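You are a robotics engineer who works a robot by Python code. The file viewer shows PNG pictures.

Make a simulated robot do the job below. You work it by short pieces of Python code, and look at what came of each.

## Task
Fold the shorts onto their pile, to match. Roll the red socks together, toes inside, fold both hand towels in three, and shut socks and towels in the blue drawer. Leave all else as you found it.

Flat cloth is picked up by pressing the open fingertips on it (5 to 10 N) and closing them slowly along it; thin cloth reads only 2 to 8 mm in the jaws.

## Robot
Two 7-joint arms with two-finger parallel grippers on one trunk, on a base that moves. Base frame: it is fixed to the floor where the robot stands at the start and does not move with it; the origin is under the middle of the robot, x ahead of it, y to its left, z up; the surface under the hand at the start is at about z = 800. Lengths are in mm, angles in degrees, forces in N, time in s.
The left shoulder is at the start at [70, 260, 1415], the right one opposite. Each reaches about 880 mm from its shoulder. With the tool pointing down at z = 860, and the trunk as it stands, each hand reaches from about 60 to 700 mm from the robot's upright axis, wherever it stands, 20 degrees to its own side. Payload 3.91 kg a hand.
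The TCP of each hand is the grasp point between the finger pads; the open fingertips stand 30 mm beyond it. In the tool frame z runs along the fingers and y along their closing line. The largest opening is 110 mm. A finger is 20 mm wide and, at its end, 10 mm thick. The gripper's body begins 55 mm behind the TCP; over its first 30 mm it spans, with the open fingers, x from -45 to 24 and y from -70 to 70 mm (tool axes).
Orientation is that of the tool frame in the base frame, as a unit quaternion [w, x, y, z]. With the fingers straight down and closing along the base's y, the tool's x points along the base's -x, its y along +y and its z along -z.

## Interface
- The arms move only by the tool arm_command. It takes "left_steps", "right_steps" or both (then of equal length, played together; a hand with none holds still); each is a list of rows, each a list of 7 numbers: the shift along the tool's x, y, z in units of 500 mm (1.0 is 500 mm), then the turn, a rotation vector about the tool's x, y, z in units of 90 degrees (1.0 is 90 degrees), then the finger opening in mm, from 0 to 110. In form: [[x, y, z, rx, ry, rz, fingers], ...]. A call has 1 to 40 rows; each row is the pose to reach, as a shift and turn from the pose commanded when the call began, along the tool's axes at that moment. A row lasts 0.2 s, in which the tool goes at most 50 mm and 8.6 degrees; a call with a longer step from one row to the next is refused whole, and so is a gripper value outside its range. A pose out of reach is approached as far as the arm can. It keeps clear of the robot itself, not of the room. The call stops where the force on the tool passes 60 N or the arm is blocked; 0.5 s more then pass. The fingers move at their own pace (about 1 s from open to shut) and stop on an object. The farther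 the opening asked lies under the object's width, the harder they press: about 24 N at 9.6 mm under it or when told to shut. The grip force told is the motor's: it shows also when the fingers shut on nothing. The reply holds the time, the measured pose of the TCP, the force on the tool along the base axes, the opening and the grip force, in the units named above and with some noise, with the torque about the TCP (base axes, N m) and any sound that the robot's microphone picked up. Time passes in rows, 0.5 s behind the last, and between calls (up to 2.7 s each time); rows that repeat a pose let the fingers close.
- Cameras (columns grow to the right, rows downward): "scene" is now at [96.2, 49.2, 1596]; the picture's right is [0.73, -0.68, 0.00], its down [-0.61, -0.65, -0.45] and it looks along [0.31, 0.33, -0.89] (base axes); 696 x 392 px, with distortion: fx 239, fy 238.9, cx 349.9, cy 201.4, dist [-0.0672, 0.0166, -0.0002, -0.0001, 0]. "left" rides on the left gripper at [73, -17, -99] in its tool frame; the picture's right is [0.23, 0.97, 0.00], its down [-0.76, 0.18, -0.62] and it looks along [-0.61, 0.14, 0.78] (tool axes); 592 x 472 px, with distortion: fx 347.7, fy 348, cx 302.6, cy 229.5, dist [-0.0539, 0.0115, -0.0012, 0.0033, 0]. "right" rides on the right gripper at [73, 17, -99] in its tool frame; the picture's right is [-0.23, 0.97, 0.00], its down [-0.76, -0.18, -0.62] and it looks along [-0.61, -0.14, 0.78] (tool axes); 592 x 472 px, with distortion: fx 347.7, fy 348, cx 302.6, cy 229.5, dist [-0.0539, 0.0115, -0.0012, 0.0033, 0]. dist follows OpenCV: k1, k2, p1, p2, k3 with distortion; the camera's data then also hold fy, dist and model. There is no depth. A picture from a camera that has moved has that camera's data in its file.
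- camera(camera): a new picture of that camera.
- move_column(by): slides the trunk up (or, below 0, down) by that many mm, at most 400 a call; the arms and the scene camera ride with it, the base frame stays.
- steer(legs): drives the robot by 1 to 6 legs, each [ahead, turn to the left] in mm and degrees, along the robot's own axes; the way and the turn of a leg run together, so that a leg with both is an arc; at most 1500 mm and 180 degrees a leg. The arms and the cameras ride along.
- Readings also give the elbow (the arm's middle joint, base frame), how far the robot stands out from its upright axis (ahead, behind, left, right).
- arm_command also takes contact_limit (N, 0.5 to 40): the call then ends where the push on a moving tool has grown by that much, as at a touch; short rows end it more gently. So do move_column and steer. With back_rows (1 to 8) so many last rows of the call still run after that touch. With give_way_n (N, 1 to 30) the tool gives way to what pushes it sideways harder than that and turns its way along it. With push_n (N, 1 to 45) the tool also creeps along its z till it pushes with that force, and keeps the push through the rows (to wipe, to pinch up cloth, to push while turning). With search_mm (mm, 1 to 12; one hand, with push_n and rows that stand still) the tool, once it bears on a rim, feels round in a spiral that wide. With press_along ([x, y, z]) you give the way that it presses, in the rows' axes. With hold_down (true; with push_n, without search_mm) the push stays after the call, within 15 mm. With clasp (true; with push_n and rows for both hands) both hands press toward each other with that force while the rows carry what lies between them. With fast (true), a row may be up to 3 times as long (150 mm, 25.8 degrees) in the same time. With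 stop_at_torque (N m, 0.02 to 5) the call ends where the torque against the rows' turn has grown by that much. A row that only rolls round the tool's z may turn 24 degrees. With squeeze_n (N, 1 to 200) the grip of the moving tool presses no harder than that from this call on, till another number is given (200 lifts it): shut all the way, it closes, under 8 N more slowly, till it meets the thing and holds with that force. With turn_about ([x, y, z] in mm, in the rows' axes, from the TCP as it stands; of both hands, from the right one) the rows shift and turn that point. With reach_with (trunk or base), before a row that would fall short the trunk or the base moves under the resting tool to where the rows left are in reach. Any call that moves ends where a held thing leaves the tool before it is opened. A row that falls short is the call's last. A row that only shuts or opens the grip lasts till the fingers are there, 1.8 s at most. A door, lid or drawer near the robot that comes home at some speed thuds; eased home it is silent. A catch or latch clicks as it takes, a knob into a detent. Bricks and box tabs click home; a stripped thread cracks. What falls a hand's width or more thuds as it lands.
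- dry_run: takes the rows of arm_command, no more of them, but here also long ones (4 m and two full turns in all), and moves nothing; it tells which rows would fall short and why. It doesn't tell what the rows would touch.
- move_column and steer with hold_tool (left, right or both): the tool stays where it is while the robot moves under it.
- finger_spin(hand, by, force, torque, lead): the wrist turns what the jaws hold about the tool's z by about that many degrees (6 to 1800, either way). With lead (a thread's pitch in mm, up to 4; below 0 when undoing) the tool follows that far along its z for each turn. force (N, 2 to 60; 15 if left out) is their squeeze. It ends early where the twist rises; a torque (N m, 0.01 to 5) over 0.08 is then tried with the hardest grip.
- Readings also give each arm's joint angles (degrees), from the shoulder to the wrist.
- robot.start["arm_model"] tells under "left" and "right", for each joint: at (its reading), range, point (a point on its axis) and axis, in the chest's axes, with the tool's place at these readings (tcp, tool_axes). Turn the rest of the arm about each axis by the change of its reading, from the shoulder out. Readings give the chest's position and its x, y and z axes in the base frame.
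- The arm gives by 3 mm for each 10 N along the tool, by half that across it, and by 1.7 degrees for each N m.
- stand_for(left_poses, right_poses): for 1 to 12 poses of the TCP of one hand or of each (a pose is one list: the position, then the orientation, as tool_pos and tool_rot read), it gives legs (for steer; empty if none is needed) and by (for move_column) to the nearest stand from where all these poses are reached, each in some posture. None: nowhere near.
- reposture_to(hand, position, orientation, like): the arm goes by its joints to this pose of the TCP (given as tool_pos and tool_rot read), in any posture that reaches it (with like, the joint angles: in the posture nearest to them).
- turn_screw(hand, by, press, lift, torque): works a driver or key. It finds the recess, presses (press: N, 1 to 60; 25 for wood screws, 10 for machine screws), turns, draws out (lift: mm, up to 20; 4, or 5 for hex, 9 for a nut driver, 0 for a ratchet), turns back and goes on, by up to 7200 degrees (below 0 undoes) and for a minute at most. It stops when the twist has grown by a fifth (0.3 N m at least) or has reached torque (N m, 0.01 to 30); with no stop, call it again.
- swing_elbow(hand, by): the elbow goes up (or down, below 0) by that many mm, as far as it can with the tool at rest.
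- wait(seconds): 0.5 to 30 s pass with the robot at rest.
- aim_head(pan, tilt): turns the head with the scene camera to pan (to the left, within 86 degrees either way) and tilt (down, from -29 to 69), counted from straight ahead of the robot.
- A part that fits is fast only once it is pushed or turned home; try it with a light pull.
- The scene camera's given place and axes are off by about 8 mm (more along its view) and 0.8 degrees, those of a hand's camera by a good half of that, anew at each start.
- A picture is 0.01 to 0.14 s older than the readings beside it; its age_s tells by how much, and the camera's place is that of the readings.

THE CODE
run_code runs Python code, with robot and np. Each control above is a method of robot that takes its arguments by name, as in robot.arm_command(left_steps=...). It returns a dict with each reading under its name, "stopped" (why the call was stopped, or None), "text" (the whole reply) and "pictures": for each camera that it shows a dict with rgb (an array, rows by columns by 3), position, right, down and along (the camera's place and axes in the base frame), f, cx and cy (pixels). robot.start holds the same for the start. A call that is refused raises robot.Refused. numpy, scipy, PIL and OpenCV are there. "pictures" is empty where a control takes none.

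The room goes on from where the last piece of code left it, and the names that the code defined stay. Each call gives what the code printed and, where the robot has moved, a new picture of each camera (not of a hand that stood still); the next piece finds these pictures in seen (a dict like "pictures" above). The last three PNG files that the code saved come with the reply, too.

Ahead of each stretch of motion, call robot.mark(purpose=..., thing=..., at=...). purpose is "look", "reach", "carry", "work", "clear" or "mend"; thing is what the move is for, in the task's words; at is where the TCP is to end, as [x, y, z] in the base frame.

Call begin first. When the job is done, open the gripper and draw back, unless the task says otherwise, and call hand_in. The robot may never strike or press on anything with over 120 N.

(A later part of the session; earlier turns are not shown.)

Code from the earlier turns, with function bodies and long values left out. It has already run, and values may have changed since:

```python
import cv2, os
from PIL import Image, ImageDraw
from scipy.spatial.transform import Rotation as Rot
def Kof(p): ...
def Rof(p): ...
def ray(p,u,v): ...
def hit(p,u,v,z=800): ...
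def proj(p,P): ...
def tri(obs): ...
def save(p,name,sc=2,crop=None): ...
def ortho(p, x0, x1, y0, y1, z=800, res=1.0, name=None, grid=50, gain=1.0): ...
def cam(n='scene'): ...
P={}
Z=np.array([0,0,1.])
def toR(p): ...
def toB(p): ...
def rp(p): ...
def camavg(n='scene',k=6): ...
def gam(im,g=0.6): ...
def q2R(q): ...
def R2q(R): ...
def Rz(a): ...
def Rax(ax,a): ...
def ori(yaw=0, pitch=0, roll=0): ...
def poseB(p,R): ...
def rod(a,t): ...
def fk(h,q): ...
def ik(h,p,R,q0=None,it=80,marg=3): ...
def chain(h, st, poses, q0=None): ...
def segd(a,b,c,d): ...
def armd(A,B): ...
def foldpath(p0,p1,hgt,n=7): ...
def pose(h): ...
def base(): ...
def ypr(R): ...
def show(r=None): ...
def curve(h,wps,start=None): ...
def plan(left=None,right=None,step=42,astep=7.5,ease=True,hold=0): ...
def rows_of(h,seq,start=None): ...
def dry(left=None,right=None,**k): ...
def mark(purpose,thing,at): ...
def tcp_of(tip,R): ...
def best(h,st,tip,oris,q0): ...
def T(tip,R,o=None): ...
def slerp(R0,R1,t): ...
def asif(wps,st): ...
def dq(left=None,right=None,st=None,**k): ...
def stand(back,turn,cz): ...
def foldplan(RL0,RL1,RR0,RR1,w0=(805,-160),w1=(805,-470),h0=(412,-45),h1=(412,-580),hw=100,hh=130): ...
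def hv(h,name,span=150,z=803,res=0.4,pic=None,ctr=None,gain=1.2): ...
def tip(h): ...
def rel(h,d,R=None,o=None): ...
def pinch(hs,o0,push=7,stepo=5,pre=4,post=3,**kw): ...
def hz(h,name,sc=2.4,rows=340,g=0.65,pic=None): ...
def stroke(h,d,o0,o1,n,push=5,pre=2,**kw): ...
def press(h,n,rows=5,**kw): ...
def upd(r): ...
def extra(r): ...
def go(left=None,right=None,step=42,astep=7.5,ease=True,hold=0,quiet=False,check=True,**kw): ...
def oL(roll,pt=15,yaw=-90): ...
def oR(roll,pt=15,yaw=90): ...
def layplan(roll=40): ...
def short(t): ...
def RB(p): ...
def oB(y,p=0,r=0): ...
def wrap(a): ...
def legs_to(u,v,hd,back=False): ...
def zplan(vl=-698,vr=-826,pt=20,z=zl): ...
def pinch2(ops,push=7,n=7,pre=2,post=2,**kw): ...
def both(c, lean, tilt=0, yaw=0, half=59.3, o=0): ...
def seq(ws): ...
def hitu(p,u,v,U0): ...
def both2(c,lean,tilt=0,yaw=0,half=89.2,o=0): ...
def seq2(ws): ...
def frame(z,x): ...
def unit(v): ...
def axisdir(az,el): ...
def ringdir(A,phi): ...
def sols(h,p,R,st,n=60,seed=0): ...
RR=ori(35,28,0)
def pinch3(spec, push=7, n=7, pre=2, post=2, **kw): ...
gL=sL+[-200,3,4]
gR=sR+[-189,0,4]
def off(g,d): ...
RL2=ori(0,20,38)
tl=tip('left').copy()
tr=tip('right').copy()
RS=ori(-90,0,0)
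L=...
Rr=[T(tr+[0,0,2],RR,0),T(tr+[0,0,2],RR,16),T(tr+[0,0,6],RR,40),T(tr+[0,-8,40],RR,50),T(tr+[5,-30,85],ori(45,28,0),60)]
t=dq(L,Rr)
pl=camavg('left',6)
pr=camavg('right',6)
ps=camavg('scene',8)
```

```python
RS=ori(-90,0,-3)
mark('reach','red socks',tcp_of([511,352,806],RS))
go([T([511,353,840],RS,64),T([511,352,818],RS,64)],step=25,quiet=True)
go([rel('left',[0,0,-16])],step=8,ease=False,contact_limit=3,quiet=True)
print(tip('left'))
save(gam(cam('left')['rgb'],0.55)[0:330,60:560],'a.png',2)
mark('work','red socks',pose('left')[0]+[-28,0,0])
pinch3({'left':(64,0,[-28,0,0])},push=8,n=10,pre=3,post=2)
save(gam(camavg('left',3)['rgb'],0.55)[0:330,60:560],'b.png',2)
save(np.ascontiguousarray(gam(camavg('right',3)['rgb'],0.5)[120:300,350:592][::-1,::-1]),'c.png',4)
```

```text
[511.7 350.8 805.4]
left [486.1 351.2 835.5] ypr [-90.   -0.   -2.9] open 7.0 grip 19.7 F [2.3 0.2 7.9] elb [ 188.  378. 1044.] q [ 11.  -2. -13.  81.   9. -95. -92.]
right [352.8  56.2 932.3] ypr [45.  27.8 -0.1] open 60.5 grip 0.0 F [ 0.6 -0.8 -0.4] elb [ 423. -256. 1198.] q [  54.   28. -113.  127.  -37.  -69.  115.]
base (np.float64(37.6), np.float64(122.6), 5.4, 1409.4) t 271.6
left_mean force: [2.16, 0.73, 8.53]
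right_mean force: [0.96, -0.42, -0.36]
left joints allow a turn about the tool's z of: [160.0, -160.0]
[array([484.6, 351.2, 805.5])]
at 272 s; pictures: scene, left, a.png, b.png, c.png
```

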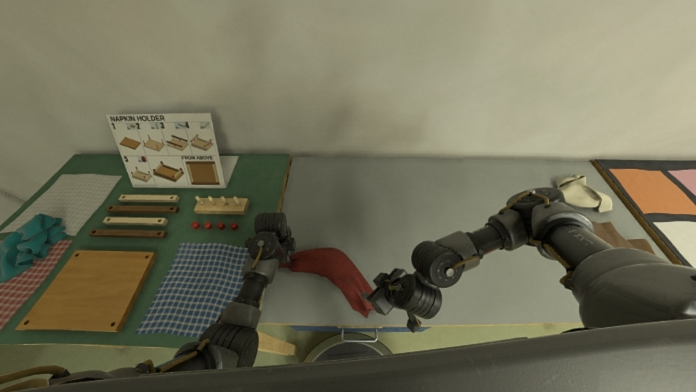

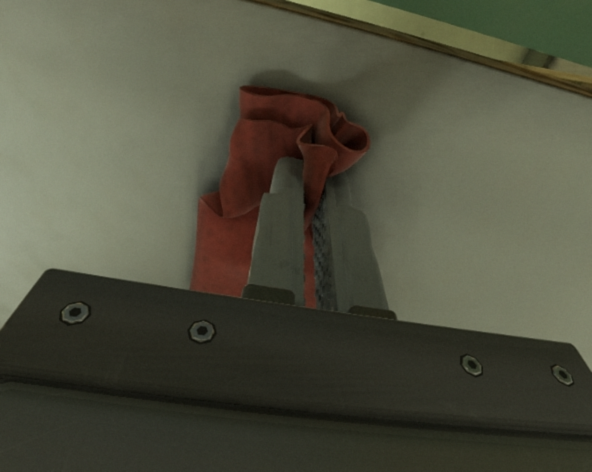

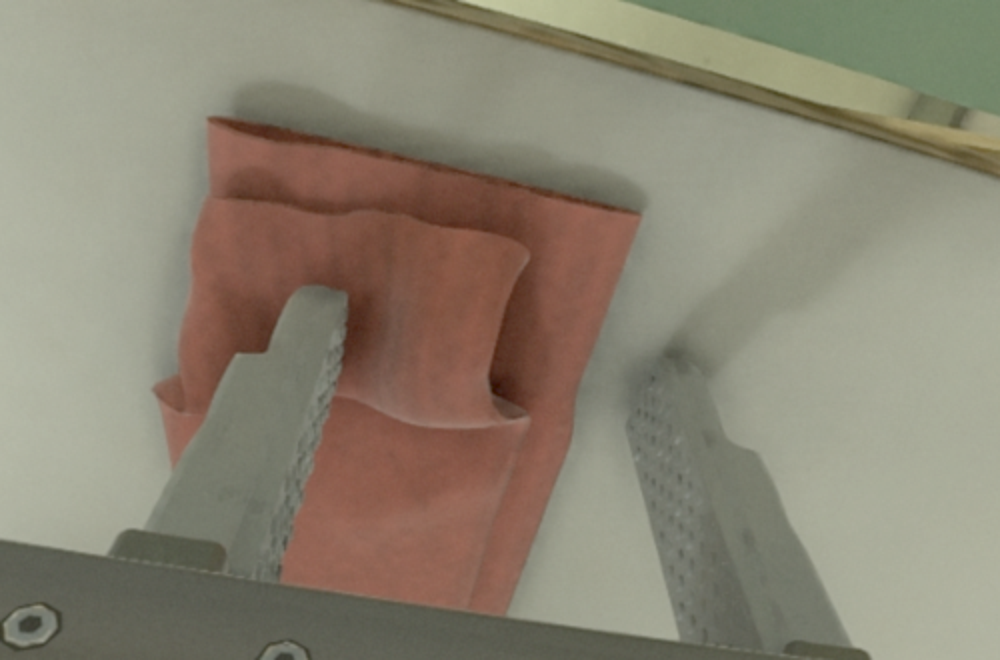

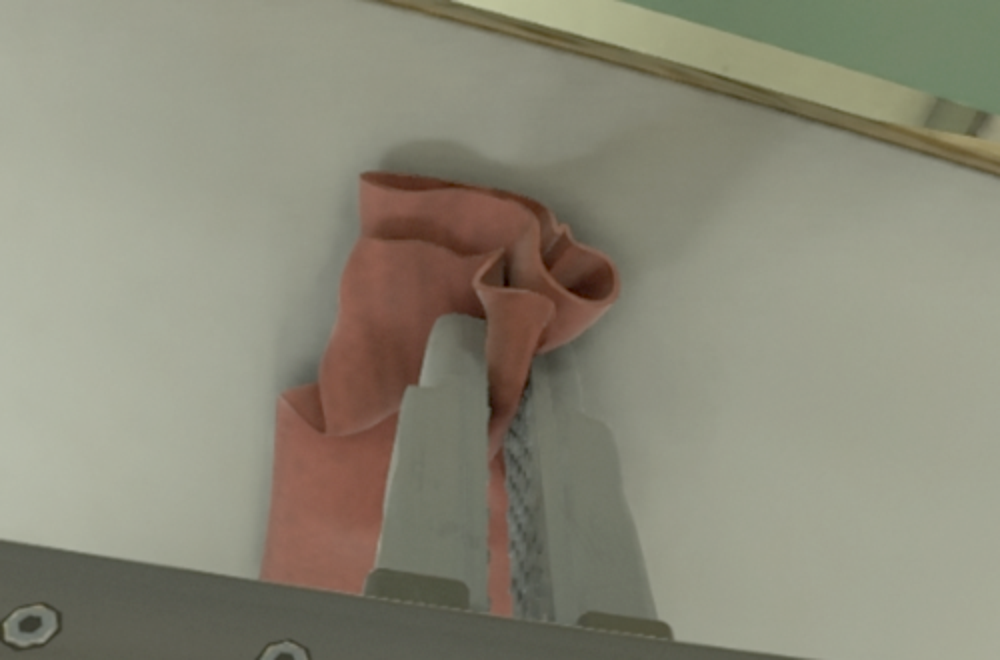

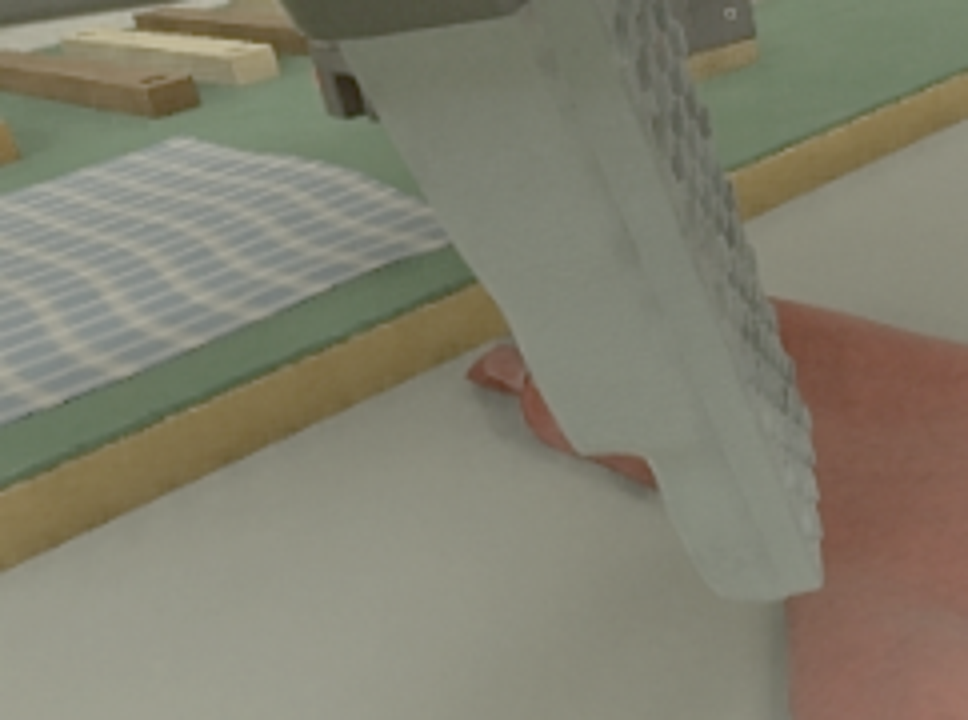

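```python
import re
def dfull(left=None,right=None,astep=20,step=150):
    pl=plan(left,right,step=step,astep=astep,ease=False); n=len(next(iter(pl.values())))
    if n>40: return 'too many %d'%n
    t=robot.dry_run(**{h+'_steps':rows_of(h,s) for h,s in pl.items()})['text']
    return t,pl
def RRf(psi,az=90,el=0):
    A=axisdir(az,el); return frame(A,ringdir(A,psi))
def RLf(psi,az=90,el=0):
    A=axisdir(az,el); return frame(-A,ringdir(A,psi))
for offs in(0,10,20,30,40):
    W=[([400,-40,980],slerp(pose('right')[1],RRf(90+offs,90,-20),0.5),80),([440,-60,985],RRf(90+offs,90,-20),80),([440,100,960],RRf(90+offs,90,-20),80)]
    print(offs,dq(None,W))
print(np.degrees(Rot.from_matrix(pose('right')[1].T@RRf(125,90,-20)).as_rotvec()))
```

```text
0 right hand : row 18, 19, 20, 21, 22, 23, 24, 25 (row 18: joint 5, 7 at its end (1 is at the shoulder); short by 4.0 mm and 8.0 degrees) /25
10 right hand : row 19, 20, 21, 22, 23, 24 (row 19: joint 5, 7 at its end (1 is at the shoulder); short by 2.0 mm and 7.0 degrees) /24
20 OK /23
30 OK /22
40 OK /21
[-56.   24.4 103.5]
at 272 s; pictures: scene
```

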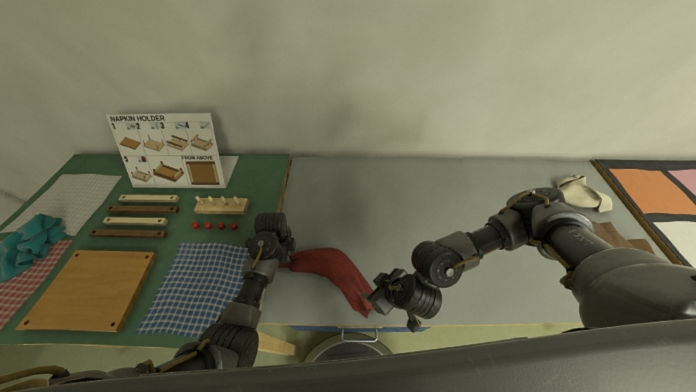

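```python
def dr(left=None,right=None):
    k={}
    for h,w in(('left',left),('right',right)):
        if w: k[h+'_steps']=rows_of(h,[(np.array(x[0],float),x[1],(x[2] if len(x)>2 and x[2] is not None else 0)) for x in w])
    try: t=robot.dry_run(**k)['text']
    except robot.Refused as e: return 'REFUSED '+str(e)[:200]
    t=re.sub(r'; (no clear|another|with reach|it does)[^)]*\)',')',t)
    return 'OK' if t.startswith('every') else t.replace('would fall short','')[:300]
R0=RRf(112,90,-20)
for zz in(1050,1150,1250):
  for az in(90,75):
    W=[([400,-40,980],slerp(pose('right')[1],R0,0.5)),([440,-60,985],R0),([440,100,960],R0)]
    angs=list(range(140,640,20))
    W+=[([440,110,960+(zz-960)*min(1,(a-112)/200)],RRf(a,az,0)) for a in angs]
    t=dr(None,W); m=re.search(r'row (\d+)',t)
    print(zz,az,angs[int(m.group(1))-4]-90 if m else 'all',t[-150:])
Rc=pose('left')[1]; RH=frame([0,-np.cos(np.radians(18)),-np.sin(np.radians(18))],Z)
Rm=frame([0.707,-0.45,-0.55],[0.707,0.55,0.45])
for zz in(1100,1200):
  for az in(90,105):
    W=[([480,300,960],Rc),([465,250,1130],Rm),([440,190,1300],RH)]
    angs=list(range(70,-400,-20))
    for a in angs:
        r=np.interp(-a,[-90,315],[130,40]); 
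        W.append((np.array([440,160,zz])+r*ringdir(axisdir(90,0),a),RLf(a,az,0)))
    t=dr(W); m=re.search(r'row (\d+)',t)
    print('L',zz,az,90-angs[int(m.group(1))-4] if m else 'all',t[:60],t[-150:])
```

```text
1050 90 350 right hand : row 19, 20, 21 (row 19: joint 5, 7 at its end (1 is at the shoulder); short by 1.0 mm and 55.0 degrees)
1050 75 350 right hand : row 19, 22, 23, 24, 25, 26, 27, 28 (row 19: the arm would meet the robot's body; short by 0.0 mm and 212.0 degrees)
1150 90 350 right hand : row 19, 23, 24, 25, 26, 27, 28 (row 19: joint 4 at its end (1 is at the shoulder); short by 2.0 mm and 215.0 degrees)
1150 75 350 right hand : row 19, 22, 23, 24, 25, 26, 27, 28 (row 19: the arm would meet the robot's body; short by 0.0 mm and 241.0 degrees)
1250 90 350 right hand : row 19, 23, 24, 25, 26, 27, 28 (row 19: joint 4 at its end (1 is at the shoulder); short by 2.0 mm and 292.0 degrees)
1250 75 350 right hand : row 19, 23, 24, 25, 26, 27, 28 (row 19: joint 4 at its end (1 is at the shoulder); short by 2.0 mm and 318.0 degrees)
L 1100 90 440 left hand : row 1, 2, 3, 4, 5, 6, 7, 8, 9, 10, 11, 12, 13, 1 1, 12, 13, 14, 15, 16, 17, 18, 19, 20, 21, 22, 23, 24, 25, 26, 27 (row 1: joint 6 at its end (1 is at the shoulder); short by 11.0 mm and 0.0 degrees)
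L 1100 105 440 left hand : row 1, 2, 3, 4, 5, 6, 7, 8, 9, 10, 11, 12, 13, 1 1, 12, 13, 14, 15, 16, 17, 18, 19, 20, 21, 22, 23, 24, 25, 26, 27 (row 1: joint 6 at its end (1 is at the shoulder); short by 11.0 mm and 0.0 degrees)
L 1200 90 440 left hand : row 1, 2, 3, 4, 5, 6, 7, 8, 9, 10, 11, 12, 13, 1 1, 12, 13, 14, 15, 16, 17, 18, 19, 20, 21, 22, 23, 24, 25, 26, 27 (row 1: joint 6 at its end (1 is at the shoulder); short by 11.0 mm and 0.0 degrees)
L 1200 105 440 left hand : row 1, 2, 3, 4, 5, 6, 7, 8, 9, 10, 11, 12, 13, 1 1, 12, 13, 14, 15, 16, 17, 18, 19, 20, 21, 22, 23, 24, 25, 26, 27 (row 1: joint 6 at its end (1 is at the shoulder); short by 11.0 mm and 0.0 degrees)
at 272 s; pictures: scene
```

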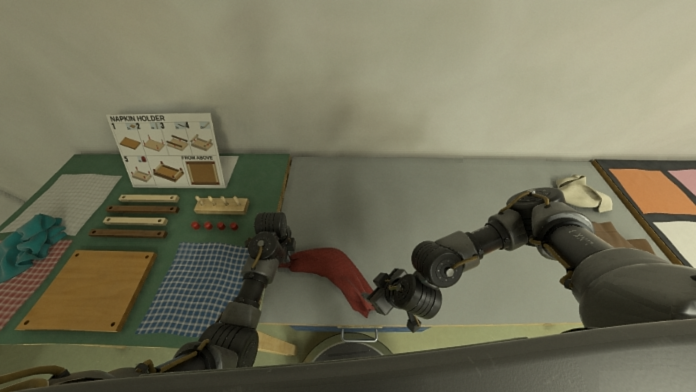

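```python
def rows_of(h,seq,start=None):
    p0,R0=start or pose(h); out=[]; prev=np.zeros(3)
    for p,R,o in seq:
        rv=np.degrees(Rot.from_matrix(R0.T@R).as_rotvec()); n=np.linalg.norm(rv)
        ax=rv/n if n>1e-6 else (prev/np.linalg.norm(prev) if np.linalg.norm(prev)>1e-6 else np.array([0,0,1.]))
        c=[rv+ax*360*k for k in(-2,-1,0,1)]; rv=min(c,key=lambda x:np.linalg.norm(x-prev)); prev=rv
        out.append(list(map(float,np.r_[R0.T@(np.array(p,float)-p0)/500,rv/90,np.clip(o,0,110)])))
    return out
for zz in(1050,1150,1250):
  for az in(90,75):
    W=[([400,-40,980],slerp(pose('right')[1],R0,0.5)),([440,-60,985],R0),([440,100,960],R0)]
    angs=list(range(140,600,20))
    W+=[([440,110,960+(zz-960)*min(1,(a-112)/200)],RRf(a,az,0)) for a in angs]
    t=dr(None,W); m=re.search(r'row (\d+)',t)
    print(zz,az,angs[int(m.group(1))-4]-90 if m else 'all',t[-150:])
for zz in(1100,1200):
  for az in(90,105):
    W=[([485,330,900],slerp(Rc,Rm,0.2)),([465,250,1100],Rm),([440,190,1300],RH)]
    angs=list(range(70,-330,-20))
    for a in angs:
        r=np.interp(-a,[-90,315],[130,40]); 
        W.append((np.array([440,160,zz])+r*ringdir(axisdir(90,0),a),RLf(a,az,0)))
    t=dr(W); m=re.search(r'row (\d+)',t)
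    print('L',zz,az,90-angs[int(m.group(1))-4] if m else 'all',t[:60],t[-150:])
```

```text
1050 90 430 right hand : row 23, 24, 25, 26 (row 23: joint 3, 7 at its end (1 is at the shoulder); short by 3.0 mm and 29.0 degrees)
1050 75 410 right hand : row 22, 23, 24, 25, 26 (row 22: joint 3, 7 at its end (1 is at the shoulder); short by 2.0 mm and 6.0 degrees)
1150 90 430 right hand : row 23, 24, 25, 26 (row 23: joint 3, 7 at its end (1 is at the shoulder); short by 2.0 mm and 30.0 degrees)
1150 75 410 right hand : row 22, 23, 24, 25, 26 (row 22: joint 7 at its end (1 is at the shoulder); short by 0.0 mm and 21.0 degrees)
1250 90 430 right hand : row 23, 24, 25, 26 (row 23: joint 7 at its end (1 is at the shoulder); short by 0.0 mm and 28.0 degrees)
1250 75 430 right hand : row 23, 24, 25, 26 (row 23: joint 7 at its end (1 is at the shoulder); short by 0.0 mm and 24.0 degrees)
L 1100 90 380 left hand : row 2, 3, 4, 5, 6, 7, 8, 9, 10, 11, 12, 13, 14,   5, 6, 7, 8, 9, 10, 11, 12, 13, 14, 15, 16, 17, 18, 19, 20, 21, 22, 23 (row 2: the arm would meet the robot's body; short by 84.0 mm and 27.0 degrees)
L 1100 105 380 left hand : row 2, 3, 4, 5, 6, 7, 8, 9, 10, 11, 12, 13, 14,   5, 6, 7, 8, 9, 10, 11, 12, 13, 14, 15, 16, 17, 18, 19, 20, 21, 22, 23 (row 2: the arm would meet the robot's body; short by 84.0 mm and 27.0 degrees)
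L 1200 90 380 left hand : row 2, 3, 4, 5, 6, 7, 8, 9, 10, 11, 12, 13, 14,   5, 6, 7, 8, 9, 10, 11, 12, 13, 14, 15, 16, 17, 18, 19, 20, 21, 22, 23 (row 2: the arm would meet the robot's body; short by 84.0 mm and 27.0 degrees)
L 1200 105 380 left hand : row 2, 3, 4, 5, 6, 7, 8, 9, 10, 11, 12, 13, 14,   5, 6, 7, 8, 9, 10, 11, 12, 13, 14, 15, 16, 17, 18, 19, 20, 21, 22, 23 (row 2: the arm would meet the robot's body; short by 84.0 mm and 27.0 degrees)
at 272 s; pictures: scene
```

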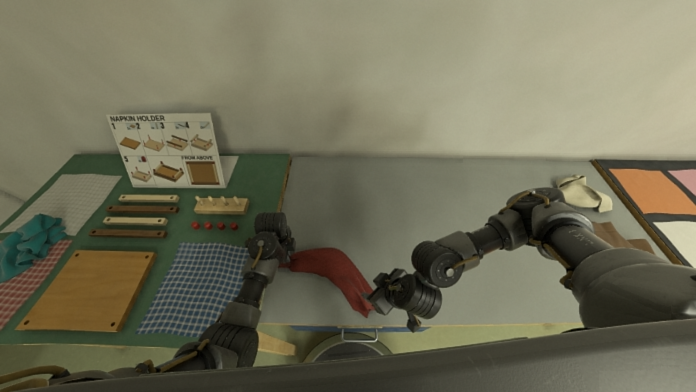

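```python
res=[]
cands={
 'A':[([490,350,900],slerp(Rc,Rm,0.25)),([500,330,1080],Rm),([470,260,1220],slerp(Rm,RH,0.55)),([440,190,1300],RH)],
 'B':[([500,350,900],frame([0.4,0,-0.9],[0,1,0])),([530,340,1050],frame([0.9,-0.1,-0.4],[0.1,1,0])),([500,270,1200],frame([0.6,-0.7,-0.3],[0.5,0.3,0.7])),([440,190,1300],RH)],
 'C':[([480,330,900],frame([0.1,-0.35,-0.9],[0.3,1,0])),([460,280,1050],frame([0.3,-0.7,-0.6],[1,0.3,0.1])),([450,230,1200],frame([0.15,-0.9,-0.4],[0.7,0,0.7])),([440,190,1300],RH)],
 'D':[([490,350,900],frame([0.3,-0.1,-0.9],[0.2,1,0])),([510,340,1060],frame([0.75,-0.35,-0.5],[0.5,0.8,0.3])),([490,300,1200],frame([0.5,-0.8,-0.3],[0.5,0.1,0.8])),([450,220,1300],RH)],
}
for k,W in cands.items():
    print(k,dq([(p,R,0) for p,R in W]))
```

```text
A left hand : row 7, 8, 9, 10, 11, 12, 13, 14, 15, 16, 17, 18, 19, 20, 21, 22, 23, 24, 25, 26 (row 7: the arm would meet the robot's body; short by 21.0 mm and 7.0 degrees) /26
B OK /30
C left hand : row 5, 6, 7, 8, 9, 10, 11, 12, 13, 14, 15, 16, 17, 18, 19, 20, 21, 22, 23, 24, 25, 26, 27 (row 5: the arm would meet the robot's body; short by 6.0 mm and 3.0 degrees) /27
D OK /27
at 272 s; pictures: scene
```

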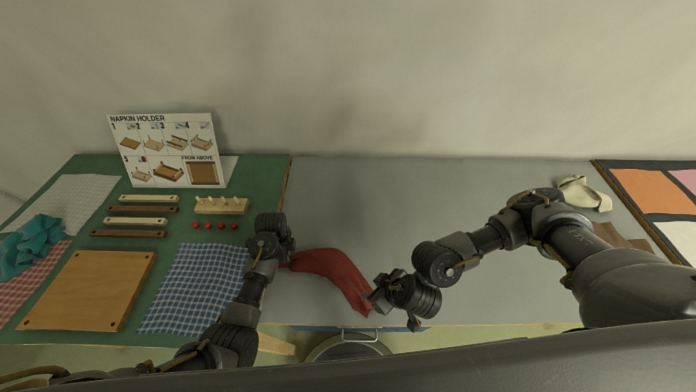

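```python
WD=cands['D'][:3]+[([460,210,1300],RH)]
for zz in(1100,1200):
  for az in(90,105):
    W=list(WD)
    angs=list(range(70,-330,-20))
    for a in angs:
        r=np.interp(-a,[-90,315],[130,40]); 
        W.append((np.array([450,160,zz])+r*ringdir(axisdir(90,0),a),RLf(a,az,0)))
    t=dr(W); m=re.search(r'row (\d+)',t)
    print('L',zz,az,90-angs[int(m.group(1))-5] if m else 'all',t[:40],t[-150:])
R0=RRf(115,90,-20); Rr0=pose('right')[1]
WR=[([365,20,945],slerp(Rr0,R0,0.15),65),([400,-40,970],slerp(Rr0,R0,0.5),70),([440,-60,985],slerp(Rr0,R0,0.85),75),([460,-50,985],R0,80)]
print(dq([(p,R,0) for p,R in WD],WR))
```

```text
L 1100 90 340 left hand : row 21, 22, 23, 24 (row 21:  left hand : row 21, 22, 23, 24 (row 21: joint 5, 7 at its end (1 is at the shoulder); short by 21.0 mm and 23.0 degrees)
L 1100 105 340 left hand : row 21, 22, 23, 24 (row 21:  left hand : row 21, 22, 23, 24 (row 21: joint 5, 7 at its end (1 is at the shoulder); short by 21.0 mm and 24.0 degrees)
L 1200 90 300 left hand : row 19, 20, 21, 22, 23, 24 ( left hand : row 19, 20, 21, 22, 23, 24 (row 19: joint 5, 7 at its end (1 is at the shoulder); short by 3.0 mm and 2.0 degrees)
L 1200 105 300 left hand : row 19, 20, 21, 22, 23, 24 ( left hand : row 19, 20, 21, 22, 23, 24 (row 19: joint 7 at its end (1 is at the shoulder); short by 4.0 mm and 3.0 degrees)
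OK /27
at 272 s; pictures: scene
```

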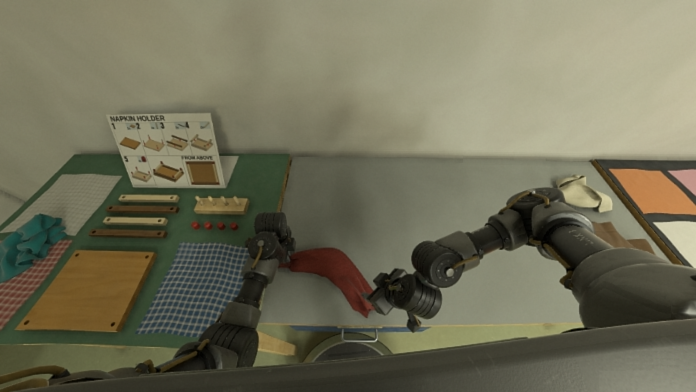

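```python
mark('carry','red socks',WD[-1][0])
go([(p,R,0) for p,R in WD],WR,step=30,astep=6.5)
ps=camavg('scene',4); save(gam(ps['rgb'],0.7)[100:360,200:480],'a.png',3.6)
save(gam(camavg('right',3)['rgb'],0.7),'b.png',1.6)
```

```text
left [ 460.1  212.2 1296.4] ypr [ 90.4 -72.1   0.3] open 5.8 grip 16.9 F [0.1 0.5 0. ] elb [ 339.  596. 1219.] q [  51.   31.  -30.  123.  -68.   13. -105.]
right [460.3 -49.9 984.8] ypr [-36.7 -58.5  48.8] open 79.5 grip 0.2 F [-0.7 -1.  -1.1] elb [ 239. -376. 1141.] q [ 11.  45. -27.  95. -60.  21. 173.]
base (np.float64(37.4), np.float64(122.5), 5.4, 1409.1) t 280.4
left joints allow a turn about the tool's z of: [60.0, -270.0]
right joints allow a turn about the tool's z of: [0.0, -360.0]
at 283 s; pictures: scene, right, left, a.png, b.png
```

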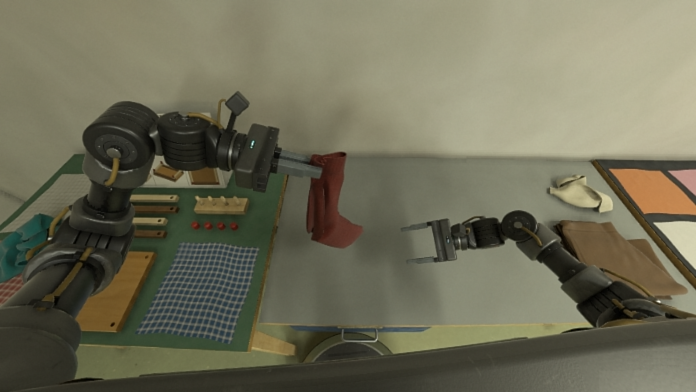

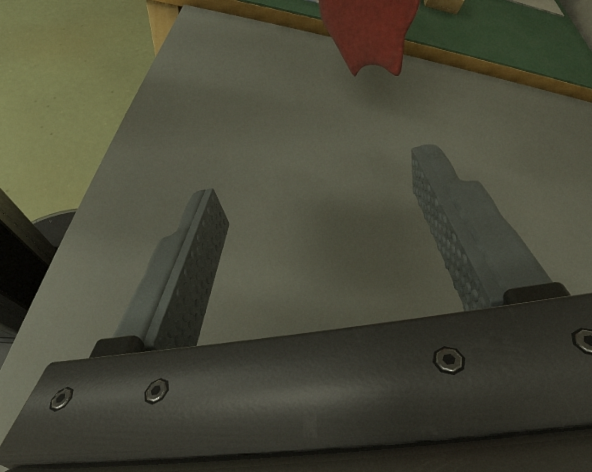

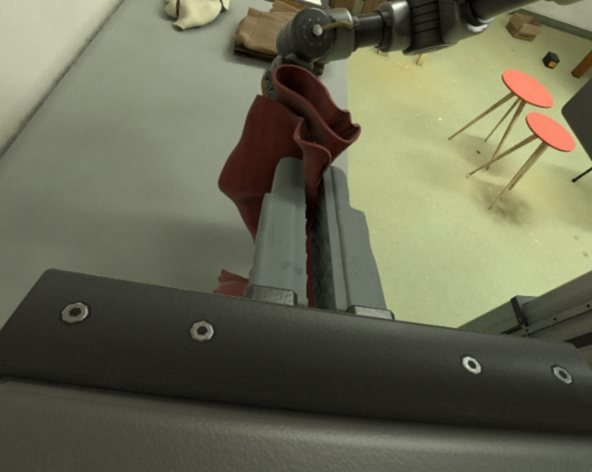

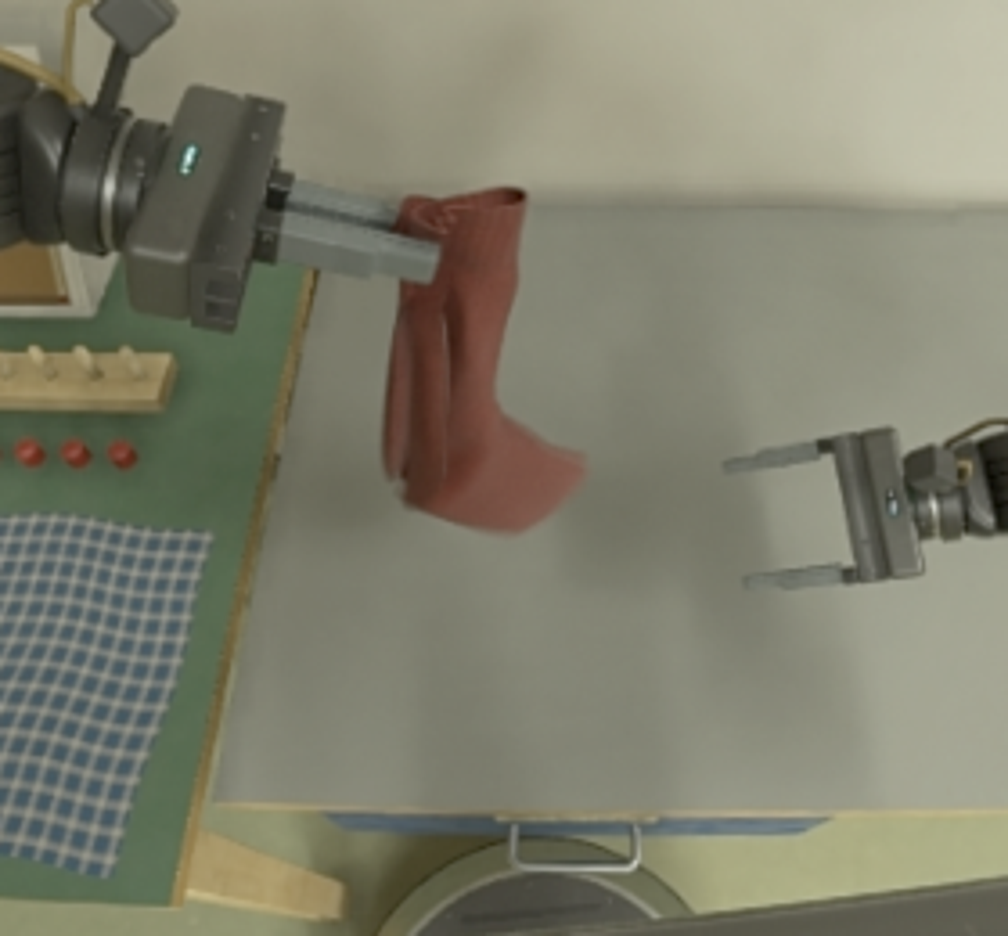

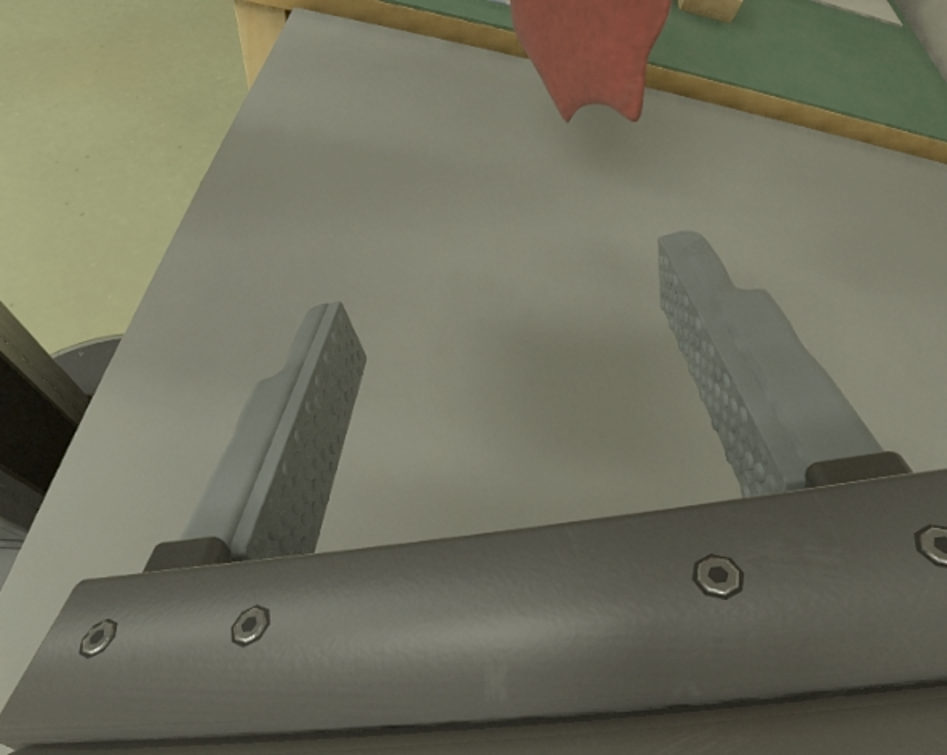

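```python
upd(robot.wait(seconds=2))
ps=camavg('scene',3); pr=camavg('right',3); pl=camavg('left',3)
P['s16']=ps;P['r16']=pr;P['l16']=pl
save(gam(ps['rgb'],0.6)[140:270,280:400],'a.png',8)
save(gam(pr['rgb'],0.6)[0:120,280:460],'b.png',5)
save(gam(pl['rgb'],0.6)[40:330,150:400],'c.png',3.5)
```

```text
at 285 s; pictures: scene, a.png, b.png, c.png
```

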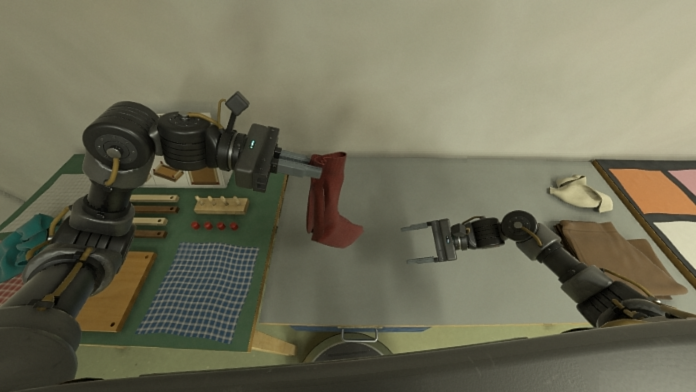

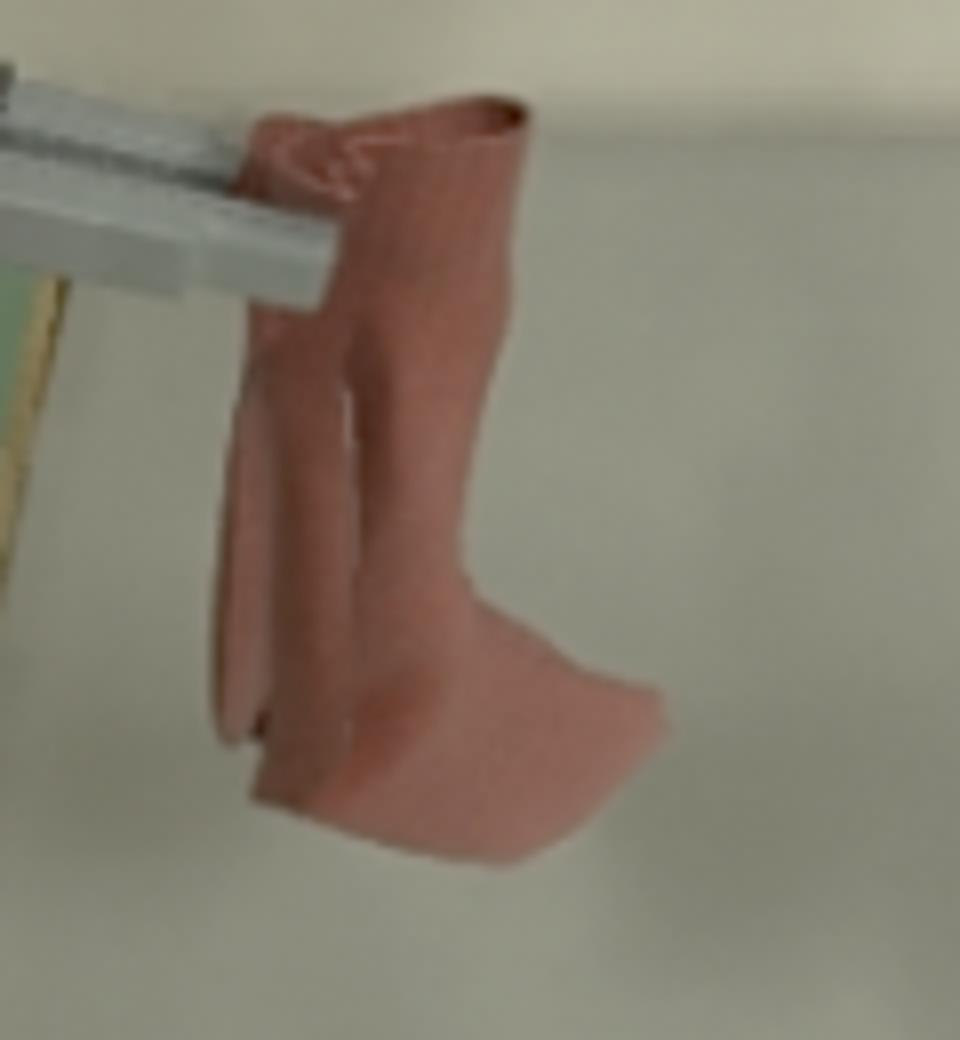

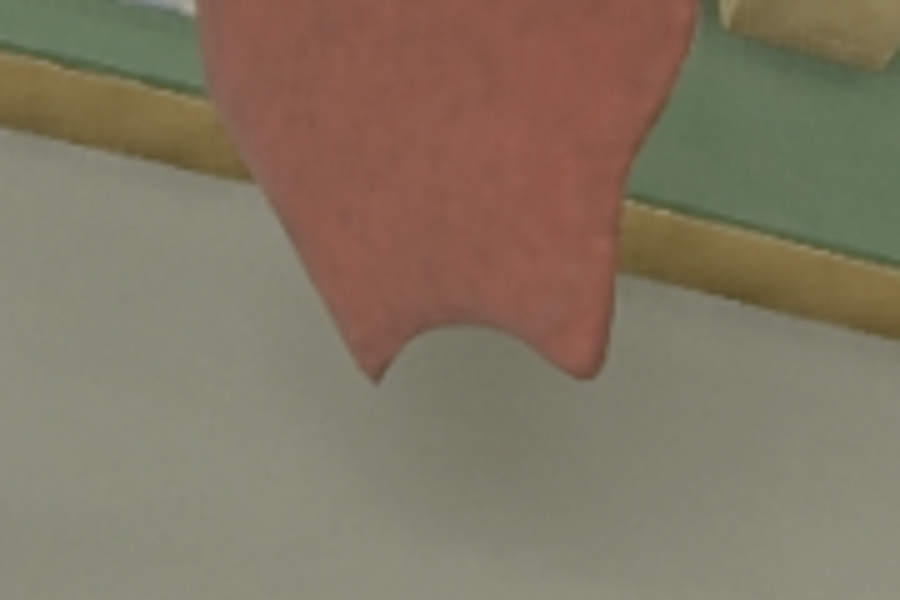

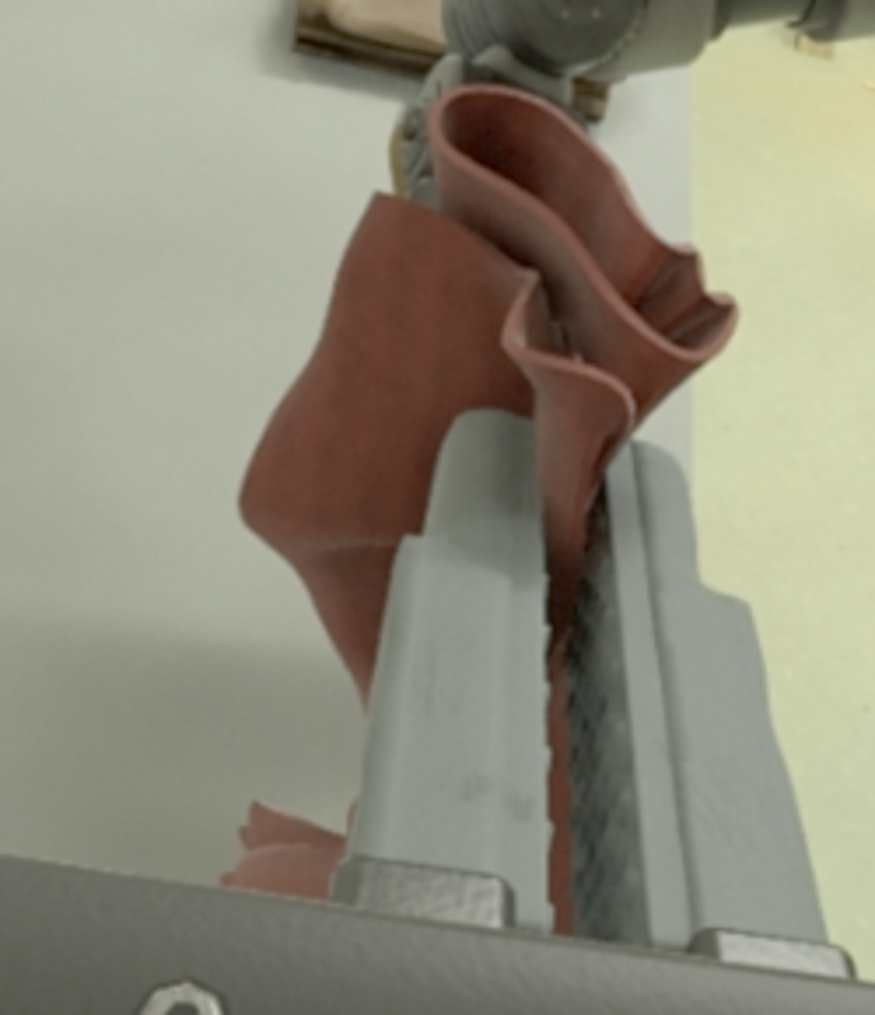

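```python
s,r_,l_=rp(ps),rp(pr),rp(pl)
print(s['position'],r_['position'],l_['position'])
for nm,obs in {'R2+S':[(r_,398.4,75.6),(s,363.7,230.6)],'R2+L1':[(r_,398.4,75.6),(l_,222.9,269)],'R1+S':[(r_,355.6,76.6),(s,363.7,230.6)],'R1+S2':[(r_,355.6,76.6),(s,343.7,248)],'R2+Sb':[(r_,398.4,75.6),(s,362,226.5)],'L1+S':[(l_,222.9,269),(s,363.7,230.6)],'L1+Sb':[(l_,222.9,269),(s,362,226.5)],'Rc+Sb':[(r_,419,0),(s,362,226.5)],'Rc2+S2':[(r_,320,5),(s,343.7,248)]}.items():
    print(nm,tri(obs))
# epipolar lines of the right camera's toe tips in the scene picture
I=Image.fromarray(gam(ps['rgb'],0.6)[140:280,280:420]).resize((140*7,140*7),Image.BICUBIC); D=ImageDraw.Draw(I)
for (a,b_),col in(((398.4,75.6),'yellow'),((355.6,76.6),'cyan'),((419,0),'orange'),((320,3),'lime')):
    for vv in range(40,220,20):
        c=r_['position']; q=hit(r_,a,b_,900); d=q-c; X=c+d*(vv-c[1])/d[1]; uv=proj(s,X[None])[0]
        x,y=(uv[0]+.5-280)*7,(uv[1]+.5-140)*7; D.ellipse([x-3,y-3,x+3,y+3],fill=col); D.text((x+3,y+3),'%d,%d,%d'%tuple(X),fill=col)
I.save('a.png')
```

```text
[ 167.3  127.9 1600.6] [ 445.1 -117.7 1088.2] [ 477.6  284.1 1395.9]
R2+S (array([513.8,  88.8, 960. ]), [4.97873205634845, 4.978732056348534])
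R2+L1 (array([509.6,  76.5, 969.6]), [4.103074905876542, 4.103074905876587])
R1+S (array([498.9,  88.4, 959.6]), [8.465475192526801, 8.465475192526817])
R1+S2 (array([491.5, 150.9, 907.8]), [15.79567756265584, 15.795677562655879])
R2+Sb (array([521.1,  93.9, 959.7]), [1.1558181615857415, 1.1558181615857805])
L1+S (array([501.8,  86.8, 979.4]), [4.880005944862123, 4.880005944862077])
L1+Sb (array([502.2,  94.4, 999.6]), [2.326641685190924, 2.3266416851908915])
Rc+Sb (array([ 506.3,   95.4, 1002.3]), [6.564101897342827, 6.564101897342786])
Rc2+S2 (array([456.8, 148.9, 962.5]), [6.231207319709379, 6.231207319709549])
at 285 s; pictures: a.png
```

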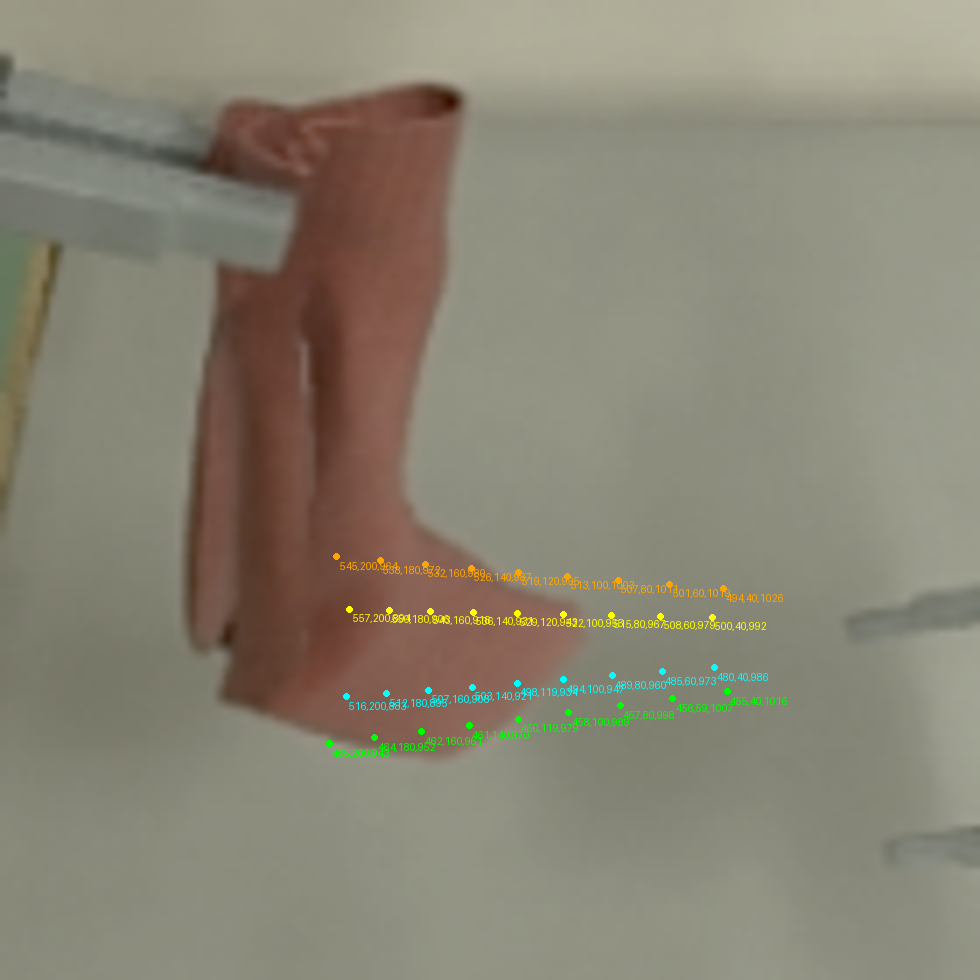

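```python
for offs in (115,120,125):
    RC=RRf(offs,102,-25); zc=RC[:,2]
    C=np.array([467,109,973.]); pre=C-80*zc+[24,0,0]
    t=dq(None,[(pre,RC,106),(C+[22,0,0],RC,106),(C,RC,0)]); print(offs,t)
    if t.startswith('OK'): break
mark('reach','red socks',C)
go(None,[(pre,RC,106)],step=30)
ps=camavg('scene',3); pr=camavg('right',3); pl=camavg('left',3)
save(gam(ps['rgb'],0.6)[140:290,280:430],'a.png',6.5)
save(gam(pr['rgb'],0.6)[0:330,100:560],'b.png',2.2)
```

```text
115 OK /7
left [ 460.1  211.4 1296.7] ypr [ 90.9 -72.2   0.8] open 5.8 grip 17.2 F [ 0.3  0.4 -0.2] elb [ 339.  596. 1219.] q [  51.   31.  -30.  123.  -68.   13. -105.]
right [ 506.    38.4 1007.3] ypr [-29.9 -55.2  42.4] open 105.6 grip 0.0 F [-0.9 -0.9 -0.9] elb [ 340. -296. 1138.] q [ 30.  32. -35.  85. -74.  14. 172.]
base (np.float64(37.4), np.float64(122.5), 5.4, 1409.4) t 286.3
right joints allow a turn about the tool's z of: [0.0, -360.0]
at 287 s; pictures: scene, right, a.png, b.png
```

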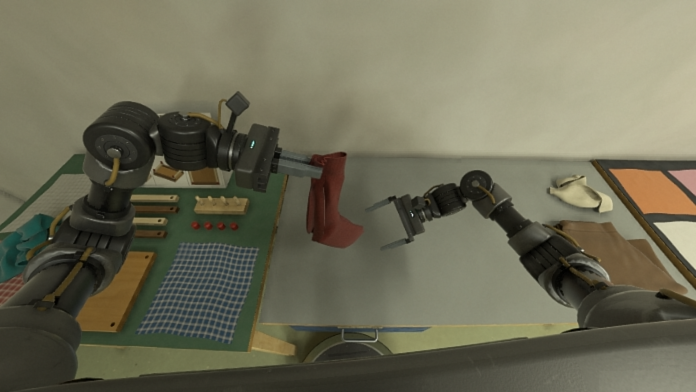

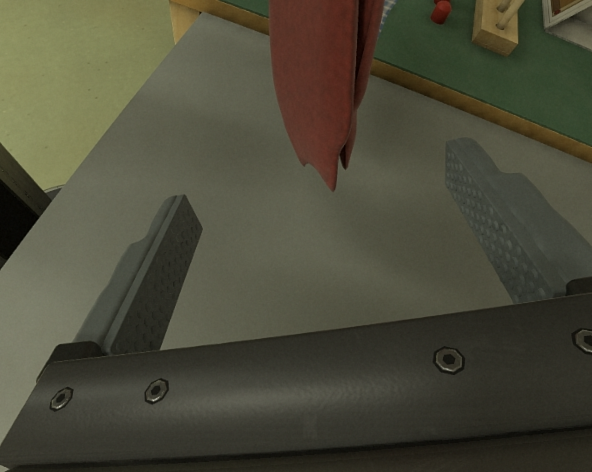

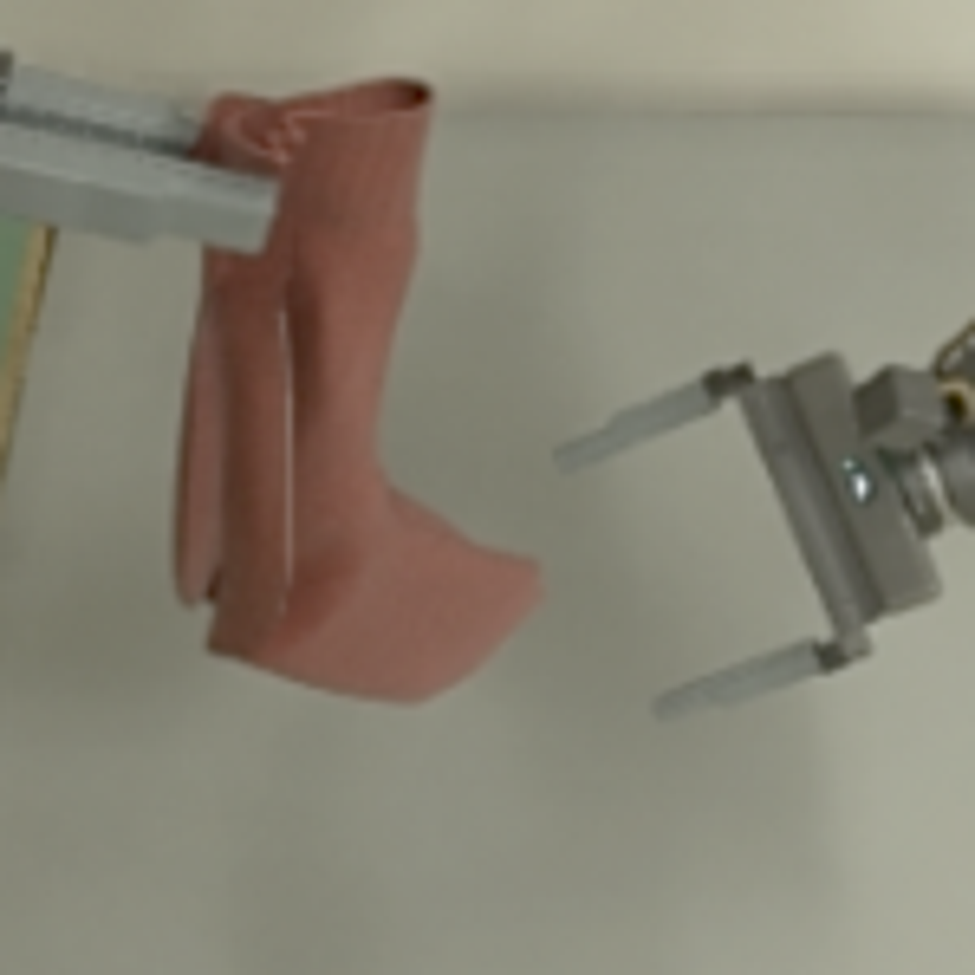

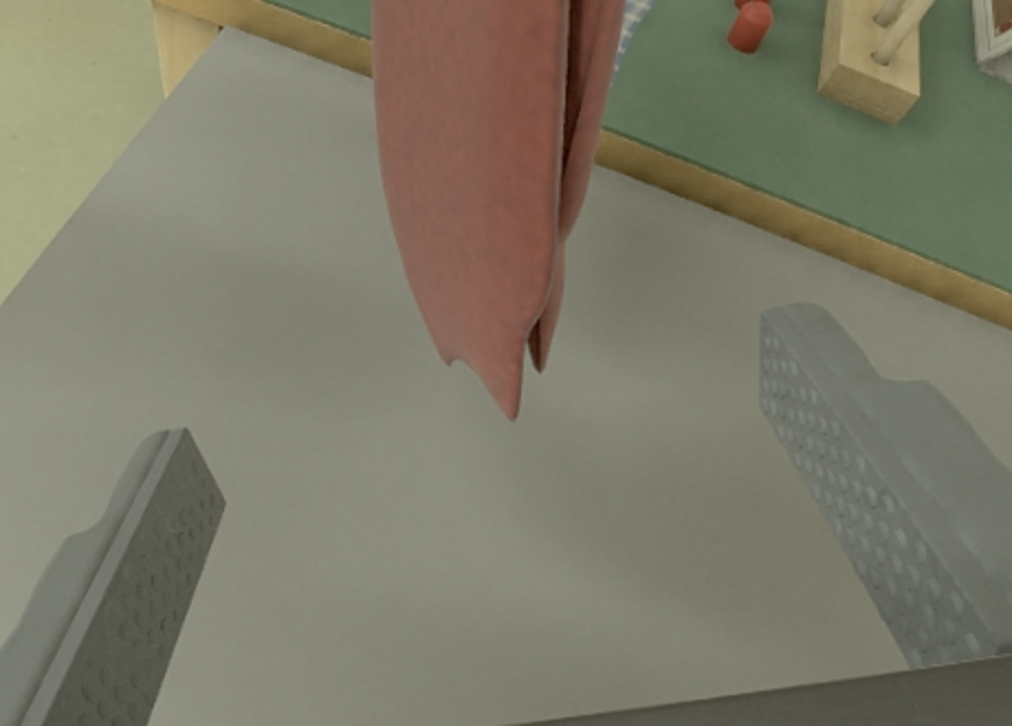

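```python
r1=rp(P['r16']); r2=rp(pr); P['r17']=pr
Xi,e=tri([(r1,398.4,75.6),(r2,333.2,190.5)]); print('inner tip',Xi,e)
Xo,e=tri([(r1,355.6,76.6),(r2,304,165.5)]); print('outer tip',Xo,e)
Xc,e=tri([(r1,419,2),(r2,352,122)]); print('inner corner',Xc,e)
print('2nd sock tip', tri([(r2,345.5,169),(rp(P['l16']),213.4,291)]), tri([(r2,345.5,169),(rp(P['l16']),218.6,277.7)]))
print('with L', tri([(r1,398.4,75.6),(r2,333.2,190.5),(rp(P['l16']),222.9,269)]))
for X in(Xi,Xo,Xc): print(RC.T@(X-C), RC.T@(X-pose('right')[0]))
```

```text
inner tip [517.5  87.3 963.3] [0.18841333284263043, 0.18841333284251635]
outer tip [497.5 116.1 937.5] [0.4157013804259329, 0.41570138042596694]
inner corner [ 512.6   96.3 1004.1] [0.3814452094764898, 0.3814452094767093]
2nd sock tip (array([516.4, 106.4, 960.3]), [4.22148531326032, 4.221485313260143]) (array([513.5,  93.6, 975.8]), [5.30760002068795, 5.307600020688087])
with L (array([512. ,  78.6, 971. ]), [3.0232611725174667, 5.160044954563916, 6.463170053769531])
[-39.1  31.3 -24.6] [-27.8  10.6  59.8]
[-42.2  14.9  15.6] [-30.9  -5.8 100. ]
[ -0.5  46.  -33. ] [10.8 25.4 51.4]
at 287 s; pictures: none, as the robot has not moved
```

```python
p=rp(pr); t,R=pose('right')
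ys=np.arange(35,85,0.1); zs=np.arange(40,-60,-0.1); Zg,Yg=np.meshgrid(zs,ys,indexing='ij')
out=[]
for x in(10,):
    X=t+np.stack([np.full(Yg.size,x),Yg.ravel(),Zg.ravel()],1)@R.T
    uv=proj(p,X).astype(np.float32); out.append(cv2.remap(gam(pr['rgb'],0.6),uv[:,0].reshape(Yg.shape),uv[:,1].reshape(Yg.shape),cv2.INTER_CUBIC))
I=Image.fromarray(out[0]); D=ImageDraw.Draw(I,'RGBA')
for z in range(-50,40,10): D.line([(0,(40-z)*10),(500,(40-z)*10)],fill=(0,255,255,90)); D.text((2,(40-z)*10),str(z),fill='yellow')
for y in range(40,85,5): D.line([((y-35)*10,0),((y-35)*10,1000)],fill=(0,255,255,90)); D.text(((y-35)*10,2),str(y),fill='yellow')
I.save('a.png')
```

```text
at 287 s; pictures: a.png
```

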